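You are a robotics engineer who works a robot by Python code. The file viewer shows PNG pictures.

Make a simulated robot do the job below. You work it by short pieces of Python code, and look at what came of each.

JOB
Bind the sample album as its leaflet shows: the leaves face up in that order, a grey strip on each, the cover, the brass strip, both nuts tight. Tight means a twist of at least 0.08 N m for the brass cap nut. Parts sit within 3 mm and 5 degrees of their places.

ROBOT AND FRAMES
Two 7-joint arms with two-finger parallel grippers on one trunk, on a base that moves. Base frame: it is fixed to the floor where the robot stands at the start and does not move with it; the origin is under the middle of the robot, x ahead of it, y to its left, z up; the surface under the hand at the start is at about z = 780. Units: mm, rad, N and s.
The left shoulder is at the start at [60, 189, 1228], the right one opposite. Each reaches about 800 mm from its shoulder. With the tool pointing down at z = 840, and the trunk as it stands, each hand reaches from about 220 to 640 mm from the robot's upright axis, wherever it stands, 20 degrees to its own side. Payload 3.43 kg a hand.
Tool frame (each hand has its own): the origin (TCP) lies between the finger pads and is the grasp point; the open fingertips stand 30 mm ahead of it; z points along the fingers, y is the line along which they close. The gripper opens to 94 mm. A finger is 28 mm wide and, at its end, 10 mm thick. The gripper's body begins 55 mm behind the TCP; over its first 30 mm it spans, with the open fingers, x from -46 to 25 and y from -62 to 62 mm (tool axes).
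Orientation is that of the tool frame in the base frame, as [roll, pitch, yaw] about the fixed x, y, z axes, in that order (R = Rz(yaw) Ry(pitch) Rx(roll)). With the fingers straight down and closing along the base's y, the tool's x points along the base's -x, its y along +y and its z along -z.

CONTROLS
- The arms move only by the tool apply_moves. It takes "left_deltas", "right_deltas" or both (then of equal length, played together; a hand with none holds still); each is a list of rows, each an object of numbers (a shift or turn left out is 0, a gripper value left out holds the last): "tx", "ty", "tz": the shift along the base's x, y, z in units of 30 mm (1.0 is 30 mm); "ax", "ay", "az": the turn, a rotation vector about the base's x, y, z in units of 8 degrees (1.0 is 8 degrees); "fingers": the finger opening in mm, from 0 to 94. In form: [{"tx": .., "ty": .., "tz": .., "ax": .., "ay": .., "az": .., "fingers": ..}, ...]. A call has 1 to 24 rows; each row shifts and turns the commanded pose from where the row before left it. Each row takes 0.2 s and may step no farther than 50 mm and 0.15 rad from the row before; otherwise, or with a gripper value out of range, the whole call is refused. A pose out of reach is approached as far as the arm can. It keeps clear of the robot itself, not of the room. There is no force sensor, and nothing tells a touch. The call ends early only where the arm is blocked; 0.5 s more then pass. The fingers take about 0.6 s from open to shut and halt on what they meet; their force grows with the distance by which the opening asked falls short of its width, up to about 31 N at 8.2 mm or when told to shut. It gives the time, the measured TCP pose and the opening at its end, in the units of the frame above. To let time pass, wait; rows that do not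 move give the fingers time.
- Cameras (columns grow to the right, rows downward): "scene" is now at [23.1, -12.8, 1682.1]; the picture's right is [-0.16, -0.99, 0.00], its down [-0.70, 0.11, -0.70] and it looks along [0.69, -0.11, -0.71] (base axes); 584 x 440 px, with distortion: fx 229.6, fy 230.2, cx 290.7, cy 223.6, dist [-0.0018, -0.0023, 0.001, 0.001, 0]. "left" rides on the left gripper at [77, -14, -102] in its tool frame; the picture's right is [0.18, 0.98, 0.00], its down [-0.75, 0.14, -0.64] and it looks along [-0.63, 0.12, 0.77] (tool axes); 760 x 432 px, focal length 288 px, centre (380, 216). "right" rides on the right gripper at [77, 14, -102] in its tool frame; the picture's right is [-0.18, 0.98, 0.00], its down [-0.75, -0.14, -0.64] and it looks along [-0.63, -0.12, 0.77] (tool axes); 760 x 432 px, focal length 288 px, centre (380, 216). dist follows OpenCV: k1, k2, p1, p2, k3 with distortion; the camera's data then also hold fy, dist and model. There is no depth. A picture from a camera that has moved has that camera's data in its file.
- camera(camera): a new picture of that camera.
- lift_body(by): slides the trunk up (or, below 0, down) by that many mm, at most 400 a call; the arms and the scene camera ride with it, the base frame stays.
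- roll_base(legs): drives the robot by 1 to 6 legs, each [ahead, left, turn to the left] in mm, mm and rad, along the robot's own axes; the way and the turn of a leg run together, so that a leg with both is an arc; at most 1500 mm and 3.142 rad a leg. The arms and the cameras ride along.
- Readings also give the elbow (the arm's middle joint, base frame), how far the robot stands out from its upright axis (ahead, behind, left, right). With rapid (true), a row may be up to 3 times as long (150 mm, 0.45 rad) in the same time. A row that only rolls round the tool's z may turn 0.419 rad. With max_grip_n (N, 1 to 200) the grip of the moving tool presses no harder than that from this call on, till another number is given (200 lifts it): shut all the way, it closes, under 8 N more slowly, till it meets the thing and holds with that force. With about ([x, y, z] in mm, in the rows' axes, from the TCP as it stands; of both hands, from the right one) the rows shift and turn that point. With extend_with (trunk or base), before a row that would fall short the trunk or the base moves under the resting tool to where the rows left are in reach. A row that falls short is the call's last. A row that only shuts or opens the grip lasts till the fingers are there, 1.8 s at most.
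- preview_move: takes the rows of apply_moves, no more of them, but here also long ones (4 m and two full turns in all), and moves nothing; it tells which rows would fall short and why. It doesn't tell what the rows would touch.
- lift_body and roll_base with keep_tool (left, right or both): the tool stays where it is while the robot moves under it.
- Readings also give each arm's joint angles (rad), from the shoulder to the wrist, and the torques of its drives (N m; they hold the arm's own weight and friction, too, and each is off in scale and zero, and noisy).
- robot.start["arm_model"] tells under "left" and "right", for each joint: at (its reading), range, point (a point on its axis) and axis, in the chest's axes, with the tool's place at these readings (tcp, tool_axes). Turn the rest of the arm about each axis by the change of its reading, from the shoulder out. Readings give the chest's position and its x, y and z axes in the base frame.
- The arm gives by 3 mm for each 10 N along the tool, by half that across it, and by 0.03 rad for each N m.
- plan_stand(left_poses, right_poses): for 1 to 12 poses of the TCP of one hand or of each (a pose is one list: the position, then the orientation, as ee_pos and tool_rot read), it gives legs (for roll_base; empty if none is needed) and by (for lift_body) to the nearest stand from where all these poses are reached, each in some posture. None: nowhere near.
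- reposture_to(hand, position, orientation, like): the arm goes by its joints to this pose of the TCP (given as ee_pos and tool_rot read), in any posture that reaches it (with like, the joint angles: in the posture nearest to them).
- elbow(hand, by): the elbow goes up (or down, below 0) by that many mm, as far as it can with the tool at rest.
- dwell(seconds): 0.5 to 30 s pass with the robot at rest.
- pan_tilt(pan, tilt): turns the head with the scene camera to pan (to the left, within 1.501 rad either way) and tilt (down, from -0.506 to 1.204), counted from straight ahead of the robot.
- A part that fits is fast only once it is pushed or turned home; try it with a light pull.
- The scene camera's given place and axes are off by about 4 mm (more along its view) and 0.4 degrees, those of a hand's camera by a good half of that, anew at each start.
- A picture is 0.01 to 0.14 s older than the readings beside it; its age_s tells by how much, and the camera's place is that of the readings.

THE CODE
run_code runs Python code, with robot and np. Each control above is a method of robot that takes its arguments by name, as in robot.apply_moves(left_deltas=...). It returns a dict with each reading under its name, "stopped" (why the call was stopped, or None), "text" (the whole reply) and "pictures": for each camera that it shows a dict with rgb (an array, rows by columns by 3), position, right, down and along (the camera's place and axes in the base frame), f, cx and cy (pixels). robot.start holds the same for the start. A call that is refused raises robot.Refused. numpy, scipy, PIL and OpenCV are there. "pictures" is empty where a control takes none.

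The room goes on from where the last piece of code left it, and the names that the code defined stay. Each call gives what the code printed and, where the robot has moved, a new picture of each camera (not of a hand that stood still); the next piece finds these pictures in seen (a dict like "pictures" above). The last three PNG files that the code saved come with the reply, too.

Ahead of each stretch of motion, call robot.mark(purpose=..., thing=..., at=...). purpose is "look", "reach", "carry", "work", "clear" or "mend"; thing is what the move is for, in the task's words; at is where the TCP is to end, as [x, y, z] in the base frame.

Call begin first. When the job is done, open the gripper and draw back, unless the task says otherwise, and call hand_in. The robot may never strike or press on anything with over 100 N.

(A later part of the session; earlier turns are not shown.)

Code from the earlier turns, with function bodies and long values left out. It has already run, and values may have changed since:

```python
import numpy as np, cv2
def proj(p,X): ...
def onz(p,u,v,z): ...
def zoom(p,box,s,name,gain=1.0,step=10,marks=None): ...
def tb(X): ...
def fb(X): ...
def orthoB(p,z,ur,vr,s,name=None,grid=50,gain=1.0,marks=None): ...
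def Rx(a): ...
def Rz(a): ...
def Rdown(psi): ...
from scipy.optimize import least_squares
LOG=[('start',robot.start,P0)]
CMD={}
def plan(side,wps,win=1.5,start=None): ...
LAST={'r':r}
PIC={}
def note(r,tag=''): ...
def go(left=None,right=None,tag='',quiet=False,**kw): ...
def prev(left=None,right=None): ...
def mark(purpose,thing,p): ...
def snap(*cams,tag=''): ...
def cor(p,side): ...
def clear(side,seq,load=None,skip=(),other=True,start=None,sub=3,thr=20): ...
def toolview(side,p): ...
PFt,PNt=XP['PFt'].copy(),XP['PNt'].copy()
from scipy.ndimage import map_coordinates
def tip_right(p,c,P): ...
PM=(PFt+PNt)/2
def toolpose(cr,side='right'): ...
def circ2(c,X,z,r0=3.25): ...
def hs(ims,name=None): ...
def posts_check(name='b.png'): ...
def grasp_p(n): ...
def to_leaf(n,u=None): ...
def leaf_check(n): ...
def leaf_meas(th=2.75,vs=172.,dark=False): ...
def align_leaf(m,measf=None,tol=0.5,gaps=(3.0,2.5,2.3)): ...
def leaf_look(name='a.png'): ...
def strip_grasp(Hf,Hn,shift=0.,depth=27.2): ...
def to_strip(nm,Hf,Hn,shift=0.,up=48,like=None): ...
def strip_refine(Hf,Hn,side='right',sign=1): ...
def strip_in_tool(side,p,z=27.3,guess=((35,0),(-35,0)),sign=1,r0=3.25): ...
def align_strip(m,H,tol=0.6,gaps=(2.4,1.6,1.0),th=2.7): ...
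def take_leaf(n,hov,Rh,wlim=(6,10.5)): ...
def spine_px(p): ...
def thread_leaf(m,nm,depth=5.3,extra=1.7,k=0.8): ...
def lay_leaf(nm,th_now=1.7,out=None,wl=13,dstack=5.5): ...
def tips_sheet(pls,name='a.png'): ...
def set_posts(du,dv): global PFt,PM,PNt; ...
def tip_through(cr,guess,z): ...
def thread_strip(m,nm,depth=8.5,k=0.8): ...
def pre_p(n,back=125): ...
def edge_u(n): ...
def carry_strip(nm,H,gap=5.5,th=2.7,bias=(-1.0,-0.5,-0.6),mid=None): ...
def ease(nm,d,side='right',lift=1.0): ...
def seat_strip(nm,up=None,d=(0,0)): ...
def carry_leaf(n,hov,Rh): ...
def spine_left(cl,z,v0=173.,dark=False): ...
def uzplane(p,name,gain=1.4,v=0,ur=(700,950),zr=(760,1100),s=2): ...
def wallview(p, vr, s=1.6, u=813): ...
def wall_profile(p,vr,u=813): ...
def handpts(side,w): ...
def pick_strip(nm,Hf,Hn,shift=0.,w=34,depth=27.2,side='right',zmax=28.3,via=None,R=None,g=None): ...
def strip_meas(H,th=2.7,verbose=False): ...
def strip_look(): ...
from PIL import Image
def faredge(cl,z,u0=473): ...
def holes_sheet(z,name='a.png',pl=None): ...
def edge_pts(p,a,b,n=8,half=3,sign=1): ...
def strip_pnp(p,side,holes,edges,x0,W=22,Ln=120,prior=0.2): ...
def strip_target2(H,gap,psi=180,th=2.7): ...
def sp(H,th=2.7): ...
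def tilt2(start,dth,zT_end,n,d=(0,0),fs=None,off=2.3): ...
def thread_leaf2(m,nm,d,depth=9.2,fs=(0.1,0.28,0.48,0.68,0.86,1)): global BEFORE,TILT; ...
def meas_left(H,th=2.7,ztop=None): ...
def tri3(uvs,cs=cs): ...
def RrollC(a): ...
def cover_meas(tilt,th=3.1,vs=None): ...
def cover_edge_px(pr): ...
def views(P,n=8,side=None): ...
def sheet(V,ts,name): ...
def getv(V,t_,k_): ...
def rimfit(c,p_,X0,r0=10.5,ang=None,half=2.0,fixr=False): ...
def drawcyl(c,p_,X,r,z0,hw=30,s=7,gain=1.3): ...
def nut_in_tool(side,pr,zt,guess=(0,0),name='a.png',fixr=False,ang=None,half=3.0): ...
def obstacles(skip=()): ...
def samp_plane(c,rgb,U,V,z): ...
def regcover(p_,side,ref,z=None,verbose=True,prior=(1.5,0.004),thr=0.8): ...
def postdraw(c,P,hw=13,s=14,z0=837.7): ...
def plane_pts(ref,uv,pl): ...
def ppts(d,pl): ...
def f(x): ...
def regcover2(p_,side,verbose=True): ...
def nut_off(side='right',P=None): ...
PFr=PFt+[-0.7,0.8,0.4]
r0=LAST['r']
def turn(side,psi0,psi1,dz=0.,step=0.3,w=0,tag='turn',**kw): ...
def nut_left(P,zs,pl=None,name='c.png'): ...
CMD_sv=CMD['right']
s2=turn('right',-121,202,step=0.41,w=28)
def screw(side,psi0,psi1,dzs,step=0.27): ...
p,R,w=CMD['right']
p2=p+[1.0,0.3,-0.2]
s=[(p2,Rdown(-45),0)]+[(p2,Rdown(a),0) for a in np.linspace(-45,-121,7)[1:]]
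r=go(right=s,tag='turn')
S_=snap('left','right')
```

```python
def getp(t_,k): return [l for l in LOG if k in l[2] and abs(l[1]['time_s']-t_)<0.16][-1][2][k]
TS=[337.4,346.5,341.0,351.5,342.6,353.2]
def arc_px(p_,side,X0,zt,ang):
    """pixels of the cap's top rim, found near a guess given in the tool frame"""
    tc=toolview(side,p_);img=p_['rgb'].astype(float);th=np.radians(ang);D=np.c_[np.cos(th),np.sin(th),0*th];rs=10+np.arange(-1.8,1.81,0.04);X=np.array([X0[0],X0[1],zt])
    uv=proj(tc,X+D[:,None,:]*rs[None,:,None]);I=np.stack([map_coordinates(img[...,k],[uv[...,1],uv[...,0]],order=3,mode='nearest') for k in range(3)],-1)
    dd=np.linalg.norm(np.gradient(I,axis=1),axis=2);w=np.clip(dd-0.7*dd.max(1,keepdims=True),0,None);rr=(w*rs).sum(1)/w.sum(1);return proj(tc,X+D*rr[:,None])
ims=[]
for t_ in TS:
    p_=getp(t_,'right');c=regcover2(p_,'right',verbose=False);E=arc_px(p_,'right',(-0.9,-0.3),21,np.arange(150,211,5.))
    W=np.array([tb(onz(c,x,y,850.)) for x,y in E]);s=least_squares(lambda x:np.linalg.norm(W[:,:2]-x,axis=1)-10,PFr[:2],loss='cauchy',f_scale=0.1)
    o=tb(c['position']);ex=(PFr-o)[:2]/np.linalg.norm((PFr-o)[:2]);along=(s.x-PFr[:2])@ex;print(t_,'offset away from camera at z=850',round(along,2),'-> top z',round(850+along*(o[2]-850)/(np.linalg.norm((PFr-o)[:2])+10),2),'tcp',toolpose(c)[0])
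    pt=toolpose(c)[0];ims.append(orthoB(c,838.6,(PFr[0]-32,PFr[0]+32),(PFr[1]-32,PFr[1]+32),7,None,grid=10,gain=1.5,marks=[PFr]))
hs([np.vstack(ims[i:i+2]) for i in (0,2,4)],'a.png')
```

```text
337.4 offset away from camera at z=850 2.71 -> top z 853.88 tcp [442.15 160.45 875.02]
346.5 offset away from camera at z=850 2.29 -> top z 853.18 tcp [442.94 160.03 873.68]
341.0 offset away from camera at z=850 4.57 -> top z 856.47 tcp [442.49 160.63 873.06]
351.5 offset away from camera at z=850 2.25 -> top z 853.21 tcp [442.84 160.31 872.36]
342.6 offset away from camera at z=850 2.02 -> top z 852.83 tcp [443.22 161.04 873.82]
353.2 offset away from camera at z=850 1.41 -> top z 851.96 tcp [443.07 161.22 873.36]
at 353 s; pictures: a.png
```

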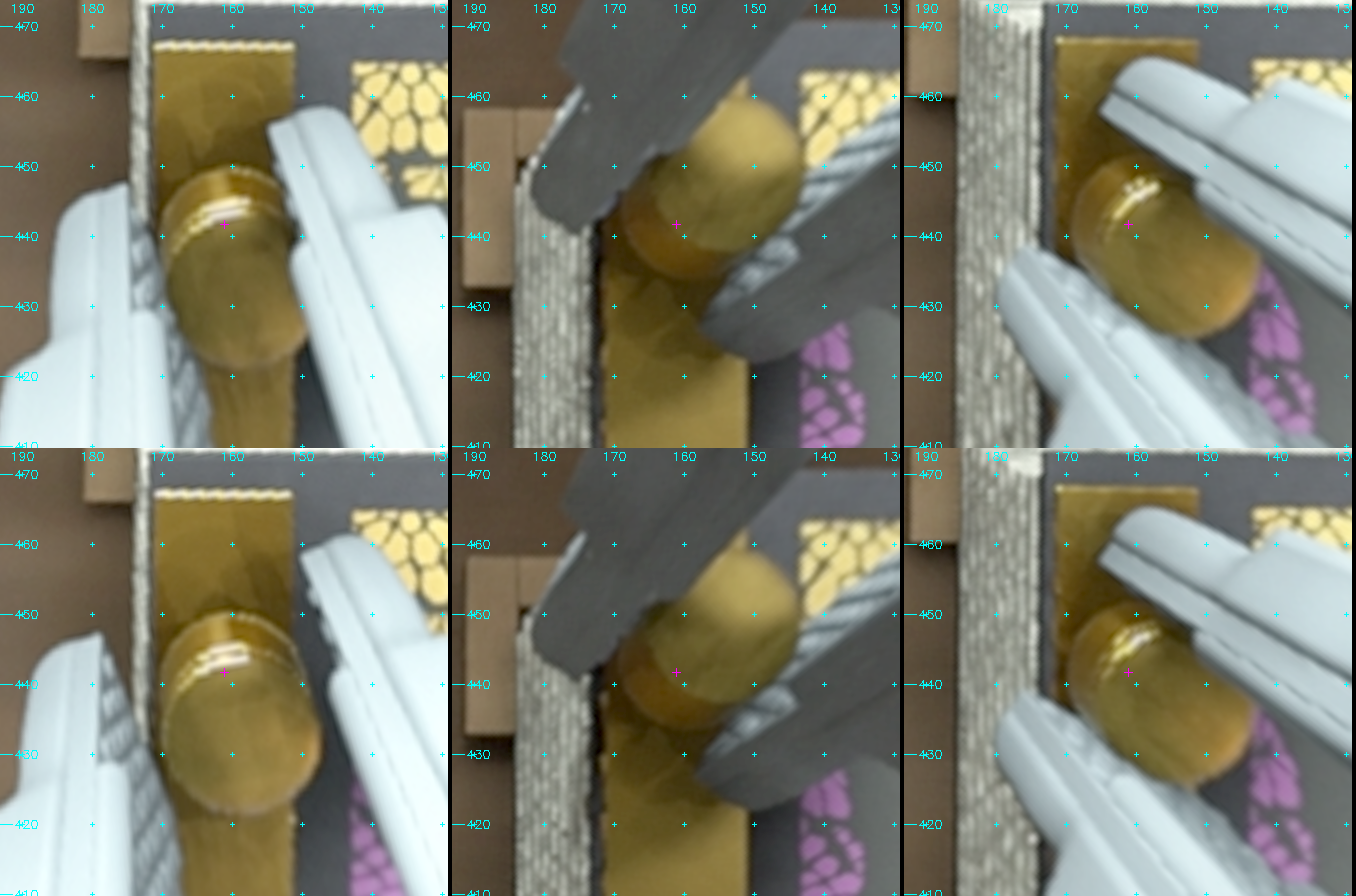

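```python
def nut_height(side,P,zguess,name='b.png',x0=(-0.9,-0.5)):
    p_=snap(side)[side];c=regcover2(p_,side,verbose=False);pt,Rt=toolpose(c,side)
    zt=pt[2]-zguess;ang=np.arange(105,256,5.);X=np.array(x0,float)
    tc=toolview(side,p_);q=dict(tc)
    for k in ('position','right','down','along'): q[k]=fb(tc[k])
    X=(Rt.T@(np.r_[P[:2],zguess]-pt))[:2]
    for it in range(2):
        E=arc_px(p_,side,X,zt,ang);W=np.array([onz(tc,x,y,zt) for x,y in E]);s=least_squares(lambda x:np.linalg.norm(W[:,:2]-x,axis=1)-10,X,loss='cauchy',f_scale=0.1);X=s.x
    Wc=Rt@np.r_[X,zt]+pt;o=tb(c['position']);dxy=(P-o)[:2];ex=dxy/np.linalg.norm(dxy);al=(Wc-P)[:2]@ex;top=zguess+al*(o[2]-zguess)/(np.linalg.norm(dxy)+10)
    side_=np.cross(np.r_[ex,0],np.r_[(Wc-P)[:2],0])[2]
    print('nut top z',round(top,2),'side',round(side_,2),'fit',np.median(abs(s.fun)).round(2),'tcp',pt,'post in tool',(Rt.T@(np.r_[P[:2],top]-pt)))
    im=orthoB(c,838.6,(P[0]-32,P[0]+32),(P[1]-32,P[1]+32),8,None,grid=10,gain=1.5,marks=[P]);return top,pt,im
PS=np.array([440.9,161.2,872.0])
def windback(side,PS,a,b):
    p,R,w=CMD[side];n=int(np.ceil(np.radians(b-a)/0.41))
    s=[(PS,R,28)]+[(PS,Rdown(x),28) for x in np.linspace(a,b,n+1)[1:]];return go(**{side:s},tag='wind back')
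mark('work','right cap nut (screw down)',PS);r=windback('right',PS,-121,202)
top,pt,im3=nut_height('right',PFr,852.);Image.fromarray(im3).save('a.png')
sv=PIC['right'];_snap=snap
def _fake(*a,**k): return {'right':getp(346.5,'right')}
snap=_fake;top2,_,im2=nut_height('right',PFr,853.);snap=_snap;hs([im2,im3],'a.png')
```

```text
wind back right rows 15 at [441.21 161.59 872.4 ] err [0.31 0.39 0.4 ] rot err deg [-0.13  0.07  0.06] w 27.4 q [-0.29, 0.356, 0.602, 1.735, -0.003, 0.45, -2.789] chest z 1095.4 t 356.8
nut top z 852.51 side 0.95 fit 0.1 tcp [442.74 160.69 872.22] post in tool [-0.86 -0.76 19.71]
nut top z 853.12 side 0.68 fit 0.06 tcp [442.94 160.03 873.68] post in tool [-0.74 -1.43 20.56]
at 357 s; pictures: scene, right, a.png
```

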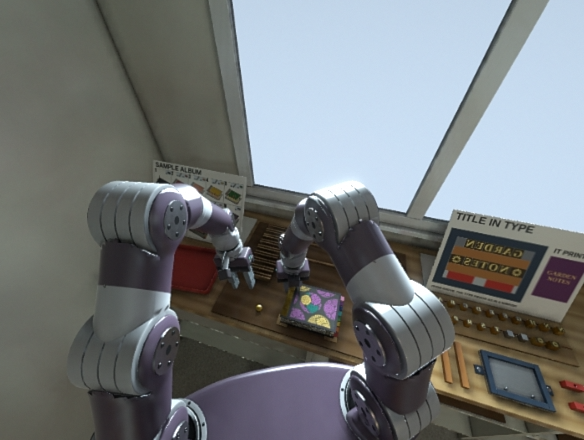

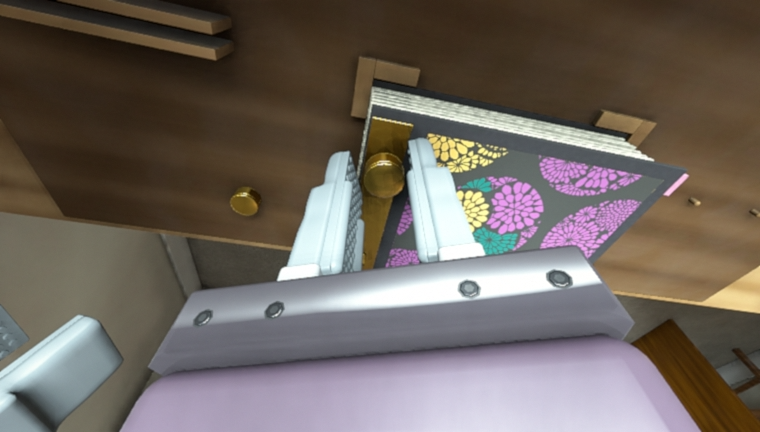

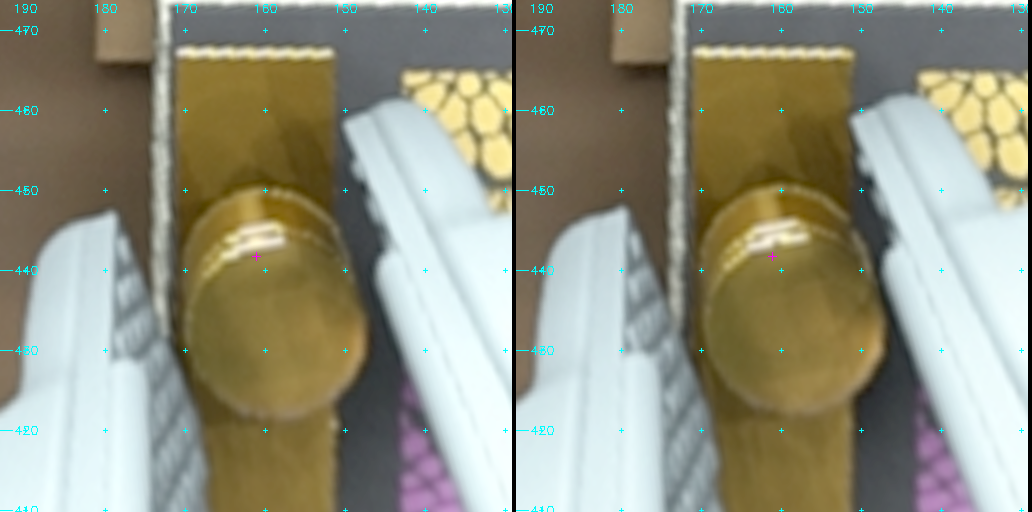

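```python
def stroke(side,PS,a,b,dz=-0.9,gripn=16,step=0.36):
    p,R,w=CMD[side];go(**{side:[(PS,R,0)]},tag='close',max_grip_n=gripn,quiet=True);t0=np.array(LAST['r'][side+'_joint torques'])
    p2=PS+[0,0,dz];n=int(np.ceil(np.radians(a-8-b)/step))
    s=[(p2,Rdown(x),0) for x in np.linspace(a-8,b,n+1)];r=go(**{side:s},tag='turn');print('torques',r[side+'_joint torques'],'change',np.array(r[side+'_joint torques'])-t0);return r
PS=np.array([440.4,161.0,872.0]);r=stroke('right',PS,202,-121)
S_=snap('left','right')
hs([zoom(PIC['left'],(160,0,300,190),3.37,None,gain=1.4),zoom(PIC['right'],(320,90,450,230),4.55,None,gain=1.2)],'a.png')
```

```text
turn right rows 17 at [441.61 161.22 872.6 ] err [1.21 0.22 1.5 ] rot err deg [ 0.08  0.13 -0.33] w 19.0 q [-0.284, 0.351, 0.607, 1.74, 0.009, 0.442, 2.84] chest z 1095.4 t 361.5
torques [0.6, -10.45, -6.7, -1.32, -0.13, 0.61, 0.02] change [ 0.54 -0.2   1.24  1.77 -0.14  0.4   0.01]
at 362 s; pictures: scene, right, a.png
```

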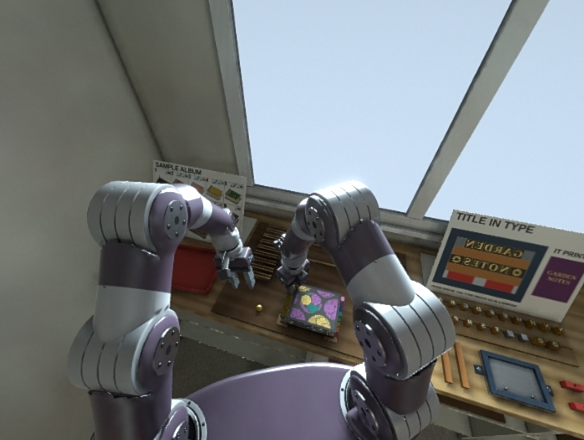

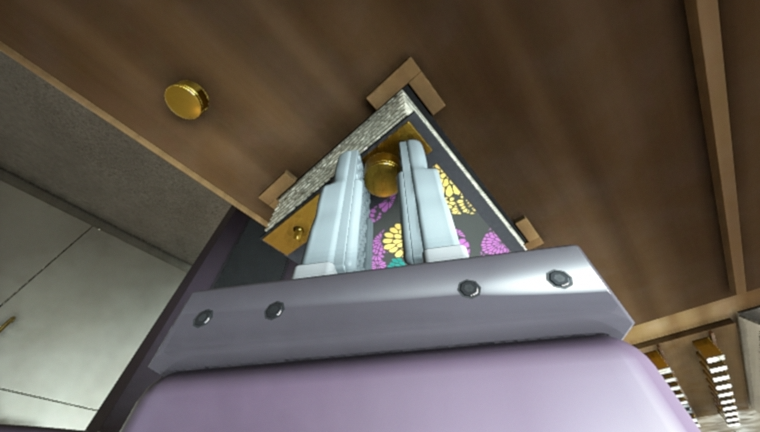

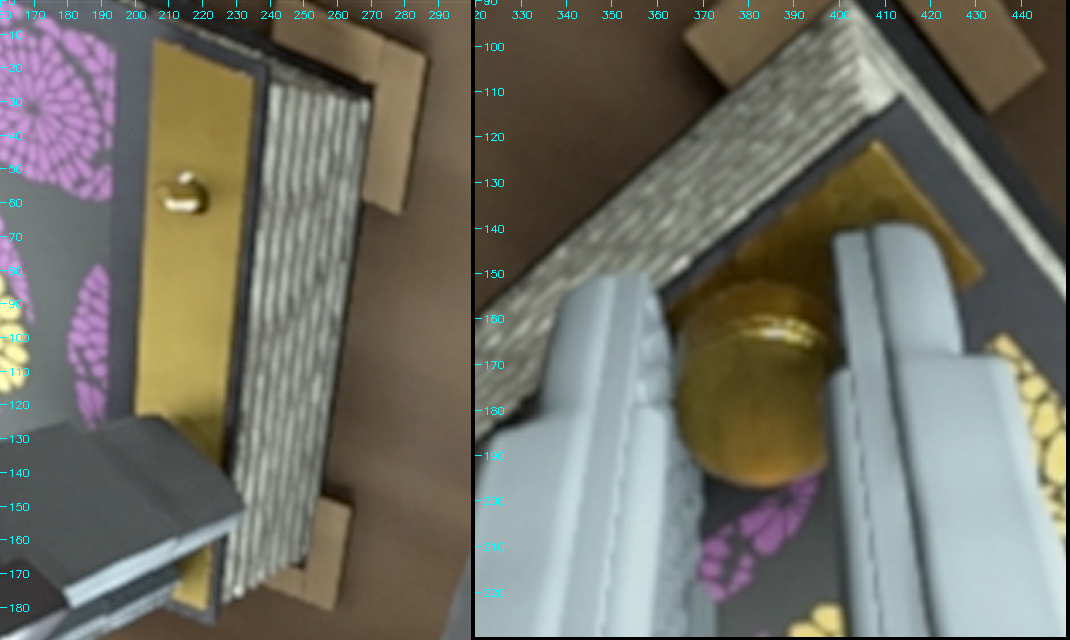

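```python
PS=np.array([440.5,161.0,871.7]);r=windback('right',PS,-121,202)
top,pt,im4=nut_height('right',PFr,852.);hs([im2,im3,im4],'a.png')
```

```text
wind back right rows 15 at [440.59 161.73 872.  ] err [0.09 0.73 0.3 ] rot err deg [-0.14 -0.06 -0.11] w 28.2 q [-0.291, 0.347, 0.613, 1.737, -0.007, 0.442, -2.782] chest z 1095.4 t 365.2
nut top z 852.02 side 0.9 fit 0.07 tcp [441.41 160.16 871.58] post in tool [ 0.56 -0.77 19.56]
at 365 s; pictures: scene, right, a.png
```

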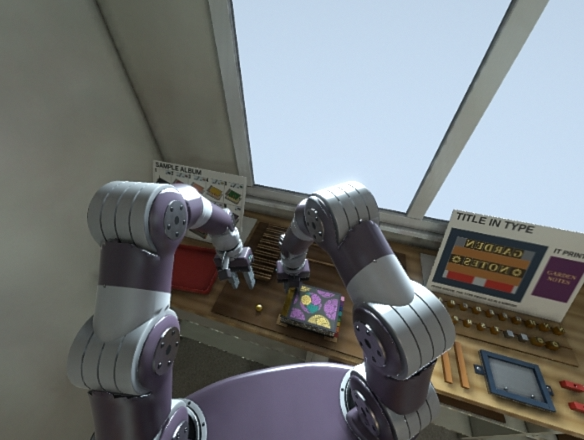

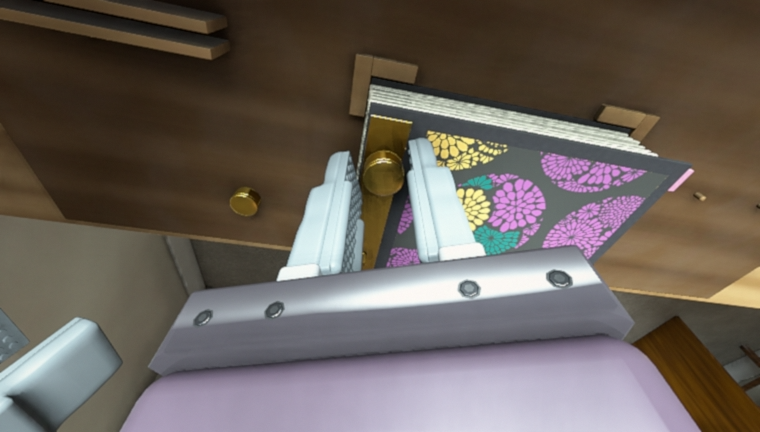

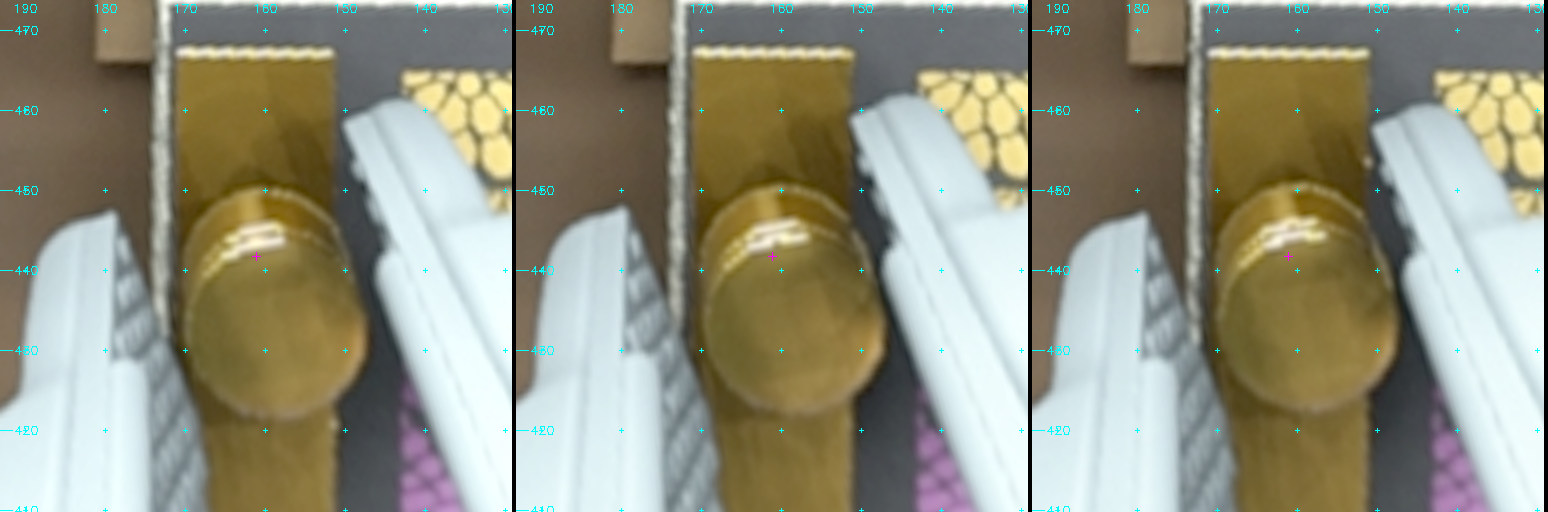

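```python
PS=np.array([440.7,161.0,871.7]);r=stroke('right',PS,202,-121)
S_=snap('left','right')
hs([zoom(PIC['left'],(160,0,300,190),3.37,None,gain=1.4),zoom(PIC['right'],(320,90,450,230),4.55,None,gain=1.2)],'a.png')
```

```text
turn right rows 17 at [440.31 160.94 871.6 ] err [-0.39 -0.06  0.8 ] rot err deg [ 0.02  0.03 -0.38] w 19.1 q [-0.288, 0.351, 0.611, 1.735, -0.003, 0.445, 2.854] chest z 1094.5 t 369.8
torques [0.3, -11.68, -8.56, -2.17, 0.19, 0.63, 0.09] change [ 0.09 -0.49  0.43  0.93  0.13  0.52  0.04]
at 370 s; pictures: scene, right, a.png
```

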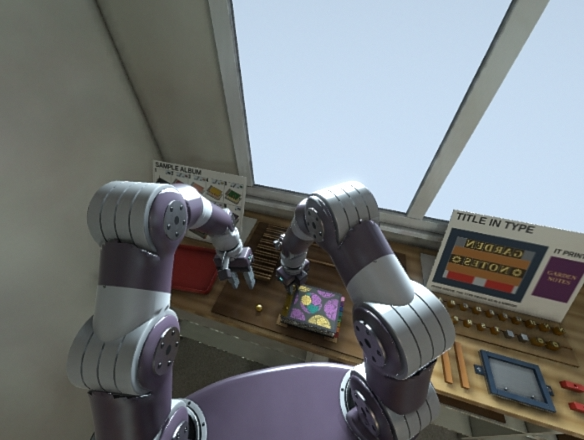

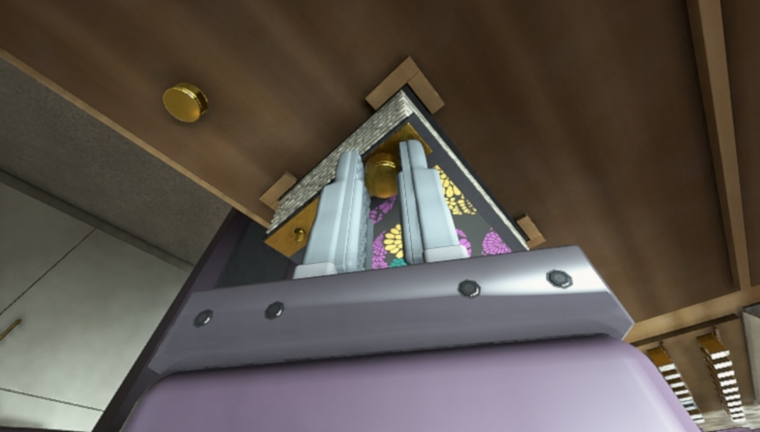

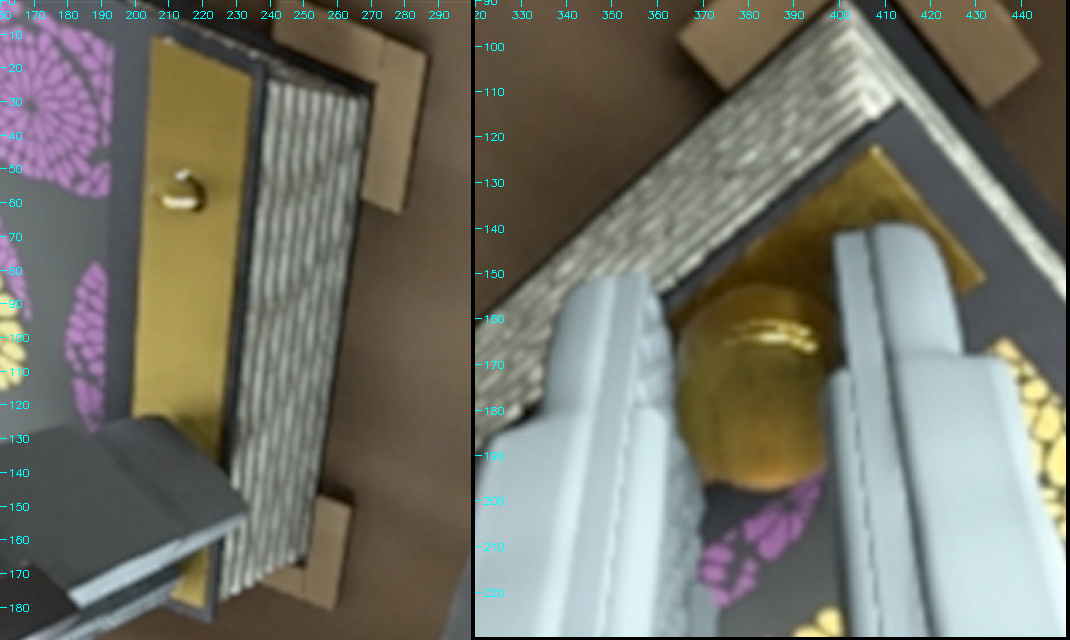

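```python
PS=np.array([440.5,161.0,871.3]);r=windback('right',PS,-121,202);print(r['right_joint torques'])
top,pt,im5=nut_height('right',PFr,851.5);hs([im2,im4,im5],'a.png')
```

```text
wind back right rows 15 at [440.99 161.37 871.8 ] err [0.49 0.37 0.5 ] rot err deg [ 0.1  -0.15 -0.05] w 27.7 q [-0.29, 0.347, 0.609, 1.744, -0.002, 0.438, -2.789] chest z 1095.2 t 373.5
[0.88, -11.84, -8.76, -3.0, 0.06, 0.04, -0.01]
nut top z 851.31 side 0.79 fit 0.12 tcp [441.45 160.09 872.44] post in tool [ 0.5  -0.81 21.13]
at 373 s; pictures: scene, right, a.png
```

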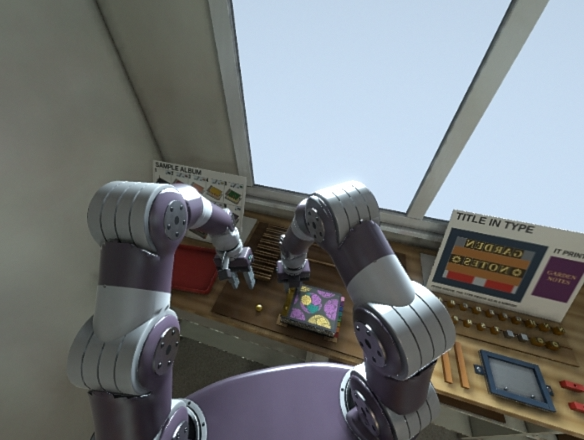

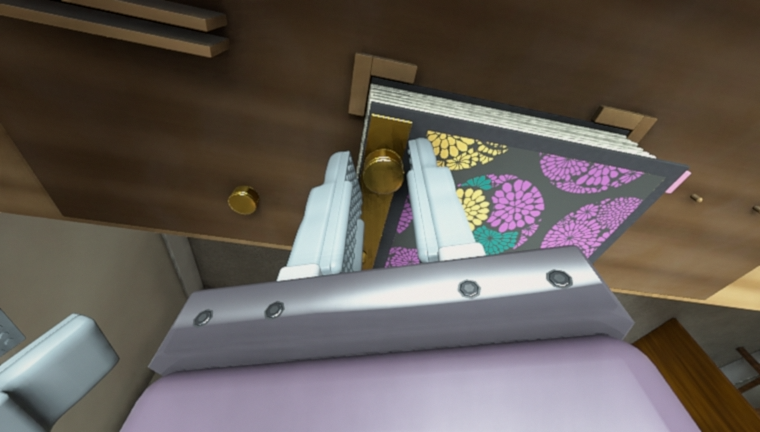

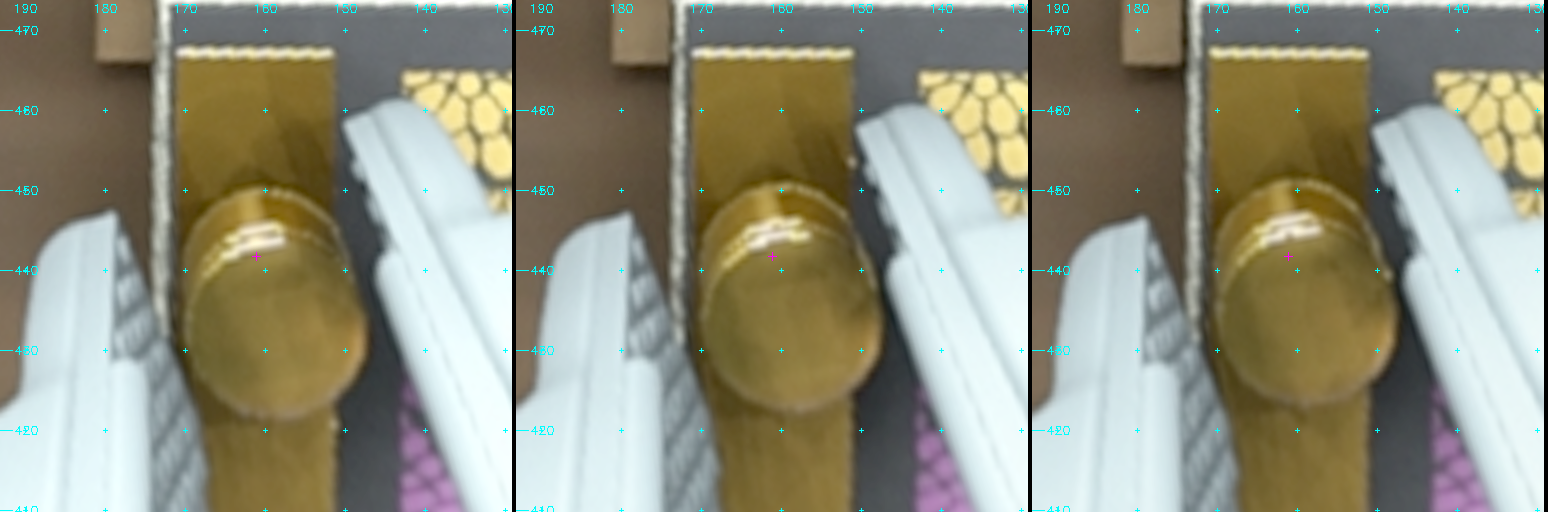

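```python
PS=np.array([440.7,161.0,871.3]);r=stroke('right',PS,202,-121)
S_=snap('left','right')
hs([zoom(PIC['left'],(160,0,300,190),3.37,None,gain=1.4),zoom(PIC['right'],(320,90,450,230),4.55,None,gain=1.2)],'a.png')
```

```text
turn right rows 17 at [441.88 161.35 870.6 ] err [1.18 0.35 0.2 ] rot err deg [ 0.33 -0.23 -0.21] w 19.3 q [-0.288, 0.353, 0.607, 1.742, -0.002, 0.433, 2.852] chest z 1095.2 t 378.0
torques [-0.65, -10.45, -7.45, -1.82, 0.25, 0.49, 0.11] change [-0.45 -0.22  0.54  1.46  0.18  0.46  0.11]
at 378 s; pictures: scene, right, a.png
```

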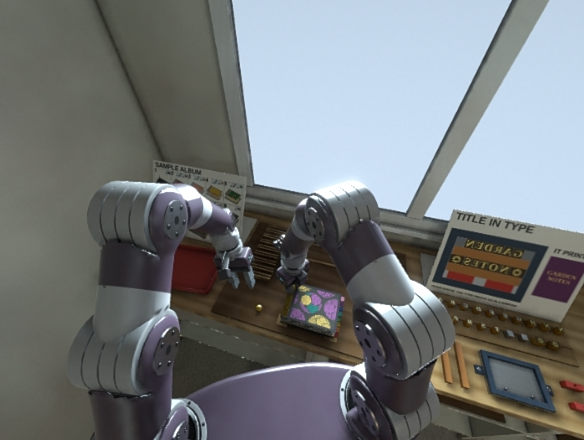

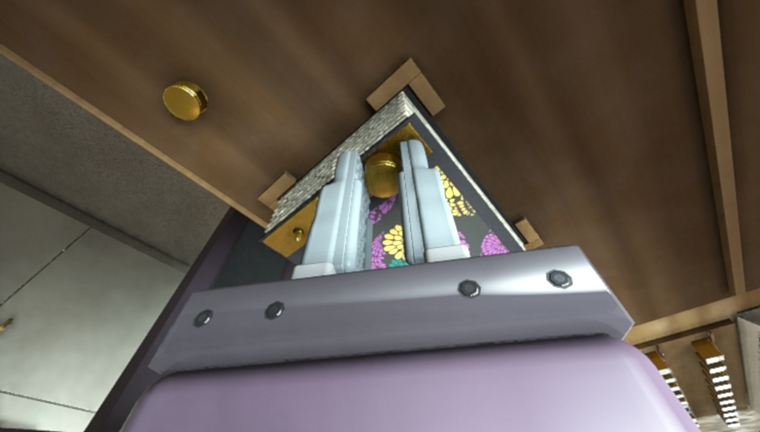

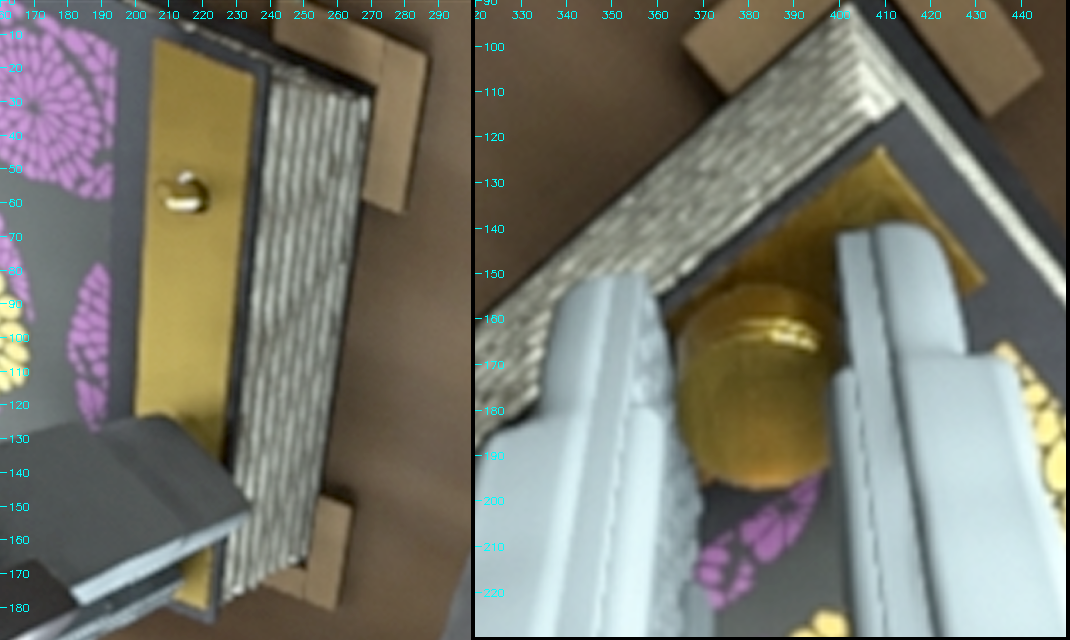

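```python
def twist(side,n=6):
    T=[]
    for i in range(n):
        r=robot.dwell(seconds=0.5);T.append(r[side+'_joint torques'])
    note(r,'dwell');T=np.array(T);print('j7',T[:,6],'mean',T.mean(0).round(3),'w',r[side+'_gripper_width']);return T
rr=robot.camera(camera='right');print([k for k in rr.keys()])
T=twist('right',4)
free=[l[1]['right_joint torques'][6] for l in LOG if 'right_joint torques' in l[1] and 100<l[1]['time_s']<334];print(np.mean(free),np.std(free))
```

```text
['stopped', 'text', 'taken', 'pictures']
j7 [0.09 0.13 0.1  0.12] mean [ -0.64 -10.3   -7.6   -1.99   0.32   0.45   0.11] w 19.1
0.014778761061946902 0.0439448033742077
at 380 s; pictures: scene
```

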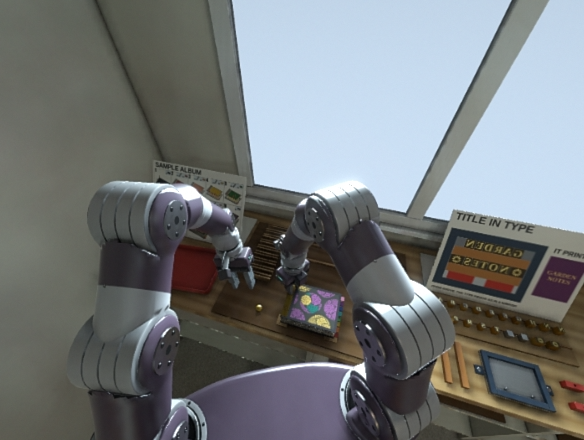

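```python
p,R,w=CMD['right']
r=go(right=[(p,R,0),(p,Rdown(-124),0),(p,Rdown(-127),0)],tag='firm',max_grip_n=27);print(r['right_joint torques']);T=twist('right',2)
```

```text
firm right rows 3 at [441.79 161.09 870.6 ] err [1.09 0.09 0.2 ] rot err deg [ 0.01  0.11 -0.11] w 19.0 q [-0.288, 0.356, 0.606, 1.738, -0.002, 0.44, 2.955] chest z 1095.2 t 381.0
[0.06, -11.03, -8.98, -3.16, 0.2, 0.23, 0.18]
j7 [0.15 0.09] mean [  0.01 -11.62  -8.84  -2.96   0.1    0.12   0.12] w 19.0
at 382 s; pictures: scene, right
```

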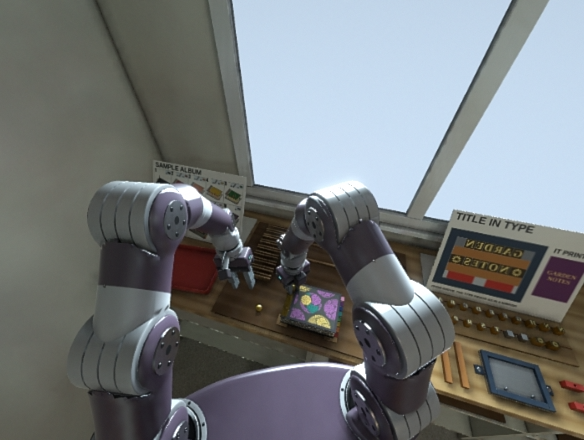

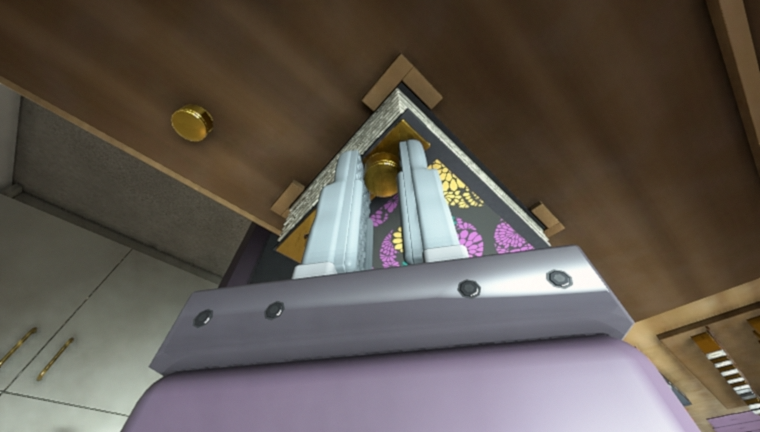

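```python
PS=np.array([440.6,161.0,871.0]);r=windback('right',PS,-127,202);print(r['right_joint torques'])
top,pt,im6=nut_height('right',PFr,851.);hs([im4,im5,im6],'a.png')
```

```text
wind back right rows 16 at [441.37 162.66 871.5 ] err [0.77 1.66 0.5 ] rot err deg [-0.29  0.01 -0.17] w 28.0 q [-0.291, 0.356, 0.604, 1.737, -0.007, 0.445, -2.779] chest z 1095.2 t 385.9
[-0.02, -11.13, -8.42, -3.24, -0.08, 0.04, 0.02]
nut top z 850.86 side 0.97 fit 0.07 tcp [442.04 161.36 871.86] post in tool [-0.45  0.1  21.01]
at 386 s; pictures: scene, right, a.png
```

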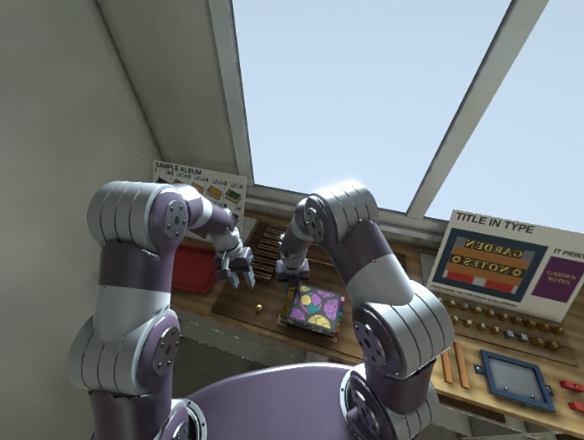

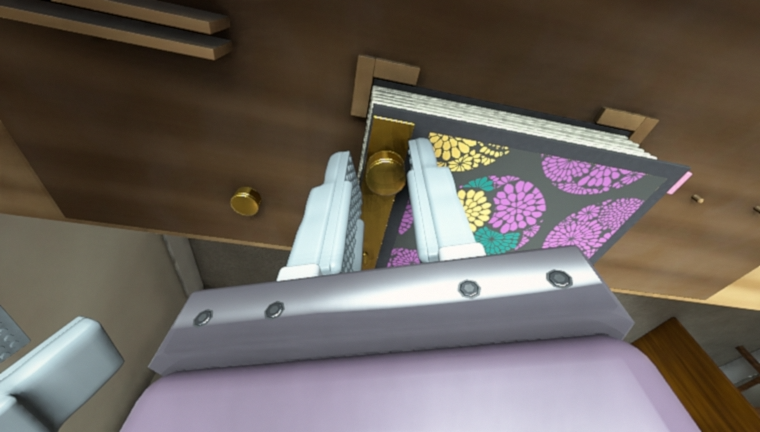

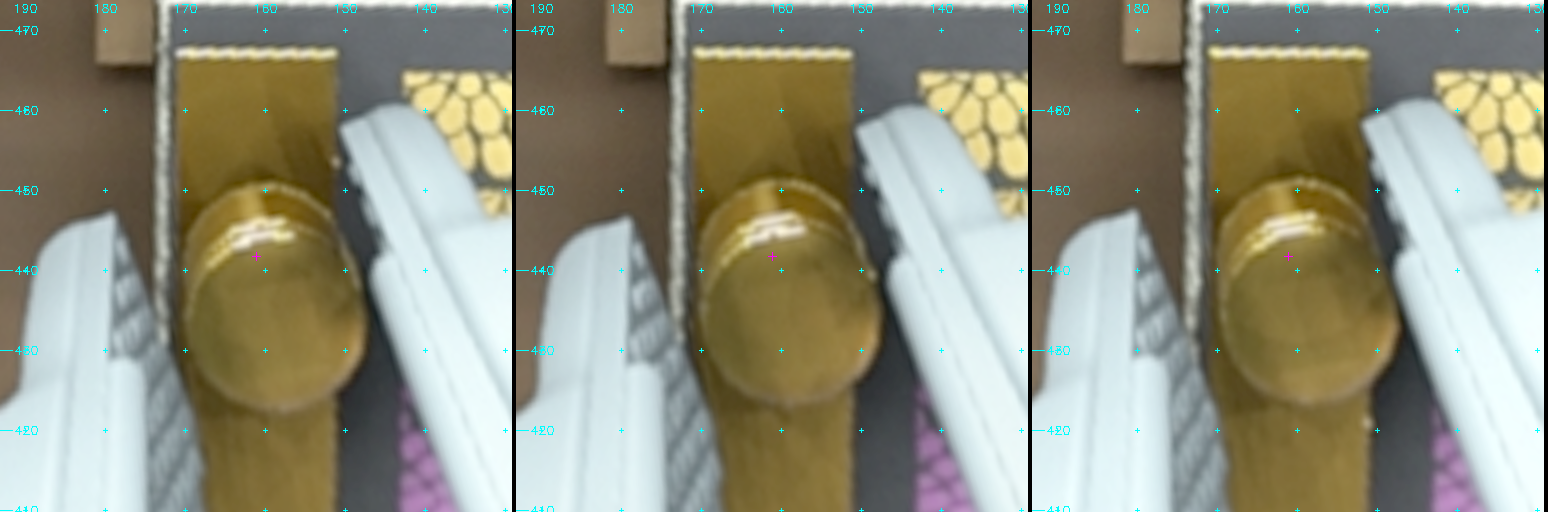

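```python
PS=np.array([440.6,160.6,871.0]);r=stroke('right',PS,202,112,dz=-0.3,gripn=27,step=0.22);T=twist('right',1)
S_=snap('left','right')
hs([zoom(PIC['left'],(160,0,300,190),3.37,None,gain=1.4),zoom(PIC['right'],(320,90,450,230),4.55,None,gain=1.2)],'a.png')
```

```text
turn right rows 8 at [442.02 161.75 870.9 ] err [1.42 1.15 0.2 ] rot err deg [ 0.3  -0.29 -0.18] w 19.1 q [-0.29, 0.349, 0.611, 1.742, 0.002, 0.429, -1.218] chest z 1095.0 t 388.5
torques [0.67, -9.88, -5.93, 0.21, 0.28, 1.4, 0.23] change [1.01 1.07 2.91 3.3  0.26 1.19 0.17]
j7 [0.22] mean [  0.62 -10.12  -6.71  -0.79   0.22   1.28   0.22] w 19.0
at 389 s; pictures: scene, right, a.png
```

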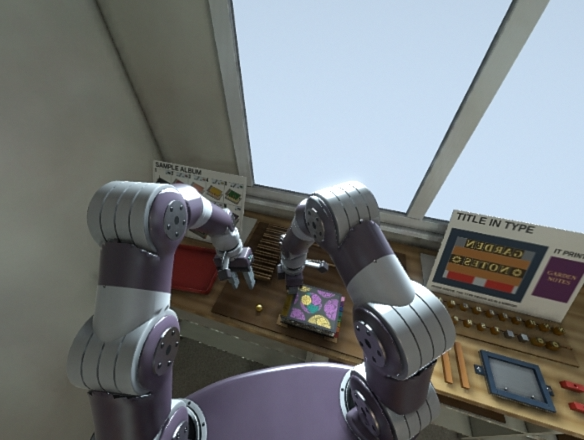

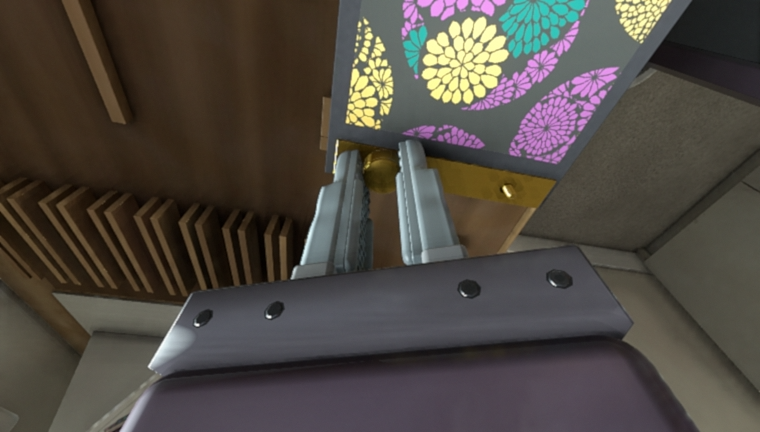

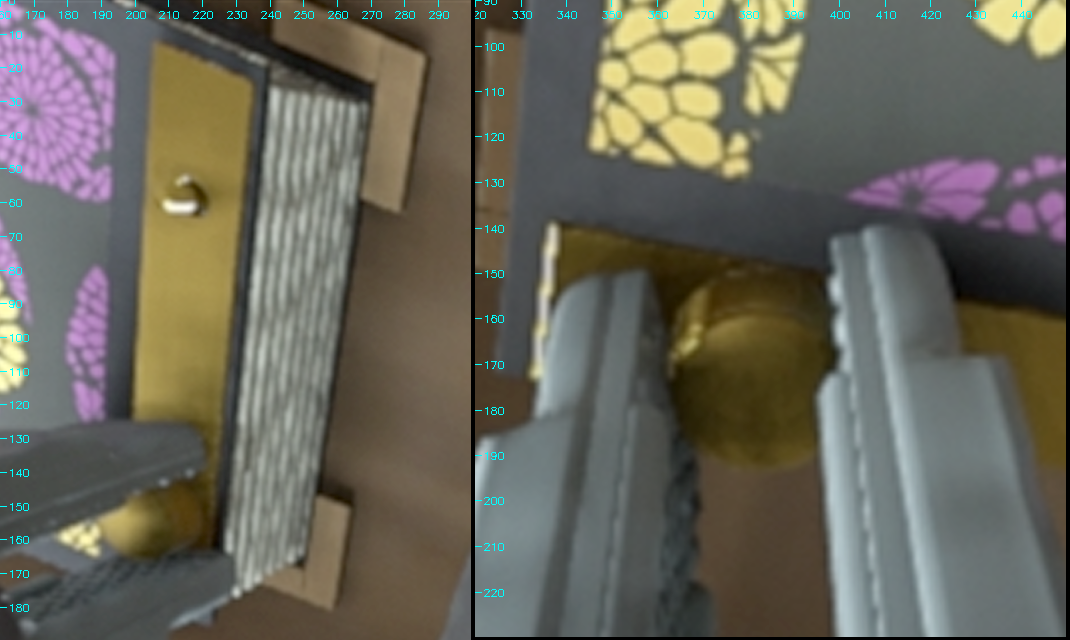

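```python
c_r=regcover2(PIC['right'],'right');c_l=regcover2(PIC['left'],'left');c_a=regcover2(getp(351.5,'right'),'right');c_b=regcover2(getp(378.0,'right'),'right')
PNr=PNt+[-0.4,-0.05,0.4]
hs([postdraw(c,PNr,z0=838.9) for c in (c_r,c_l,c_a,c_b)],'a.png')
hs([orthoB(c,838.9,(PNr[0]-28,PNr[0]+12),(PNr[1]-20,PNr[1]+20),10,None,grid=10,gain=1.3,marks=[PNr]) for c in (c_r,c_l,c_a)],'b.png')
```

```text
regcover2 54 [-0.24  0.54  0.91] [ 0.06 -0.05  0.18] rms 0.21
regcover2 98 [-1.84 -1.28  1.52] [-0.03  0.04  0.22] rms 0.11
regcover2 96 [-0.27 -0.56  1.02] [ 0.08 -0.15 -0.02] rms 0.17
regcover2 18 [ 2.76 -0.15  1.61] [0.11 0.07 0.34] rms 0.66
at 389 s; pictures: a.png, b.png
```

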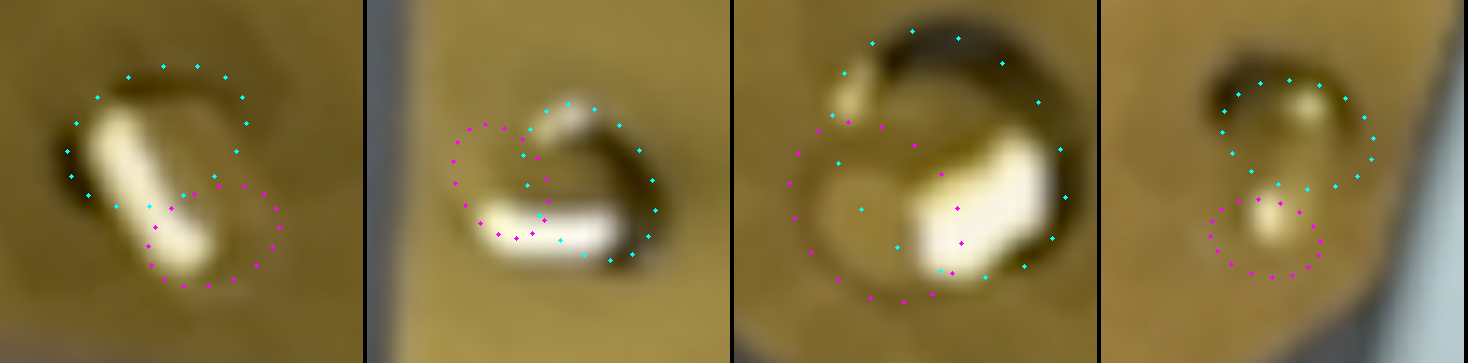

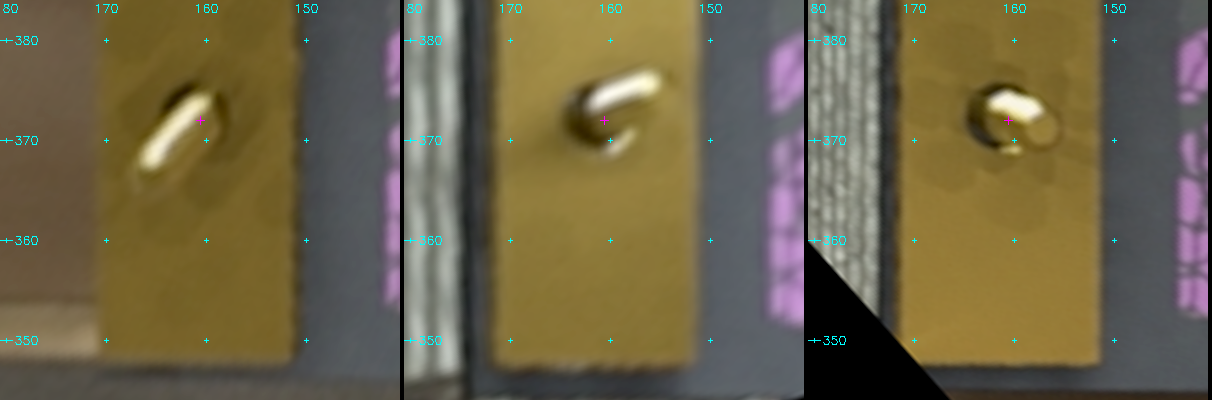

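```python
PNr=np.array([372.2,160.6,846.0]);NL=np.array([365.3,254.6,797.])
p,R,w=CMD['right'];RW=Rx(24)@Rdown(112);pW=np.array([445,15,925.])
sr=[(p,R,30)]+plan('right',[(p+[0,0,30],R,32,16),(pW,RW,40,28)],start=(p,R,30))
ph=np.array([NL[0],NL[1],850.]);RN=Rdown(75)
sl=[tuple(CMD['left'])]+plan('left',[(ph+[0,6,16],Rz(-8)@RN,30,20,0.145),(ph,RN,30,12,0.145)])
print(RW[:,2]);clear('right',sr,thr=30);clear('left',sl,thr=30);assert 'every row' in prev(left=sl,right=sr)
mark('reach','left cap nut',ph);go(left=sl,right=sr,tag='over nut',max_grip_n=200)
S_=snap('left','right',tag='nut 1 on');X,r_=nut_in_tool('left',S_['left'],53.)
c=cor(S_['left'],'left');print(rimfit(c,S_['left'],NL),toolpose(c,'left')[0])
uv=proj(cor(S_['right'],'right'),fb(PM));zoom(S_['right'],(uv[0]-70,uv[1]-45,uv[0]+70,uv[1]+45),8,'b.png',gain=1.2)
```

```text
[ 0.    0.41 -0.91]
clear 10 {('hand', 'postF'): (9.0, 0), ('hand', 'stack'): (2.7, 0)}
clear 12 {('hand', 'nutL'): (14.0, 11), ('hand', 'other'): (12.1, 11)}
12 rows: every row is in reach
over nut left rows 12 at [363.31 256.39 849.7 ] err [-1.99  1.79 -0.3 ] rot err deg [0.12 0.24 0.04] w 30.3 q [-0.473, 0.651, 0.169, 2.026, -0.01, 0.295, 1.347] chest z 1095.7 t 392.7
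over nut right rows 12 at [445.48  15.83 927.1 ] err [0.48 0.83 2.1 ] rot err deg [-0.07  0.07 -0.34] w 39.8 q [0.414, -0.155, 0.934, 1.89, 0.791, 0.606, -2.608] chest z 1095.7 t 392.7
nut in tool [ 0.57 -1.22 53.  ] r 10.15 0.07 48
(array([366.01, 255.42, 797.  ]), np.float64(10.050120176097419), np.float64(0.06805745972991151), np.int64(47)) [365.17 256.99 848.58]
at 393 s; pictures: scene, right, left, a.png, b.png
```

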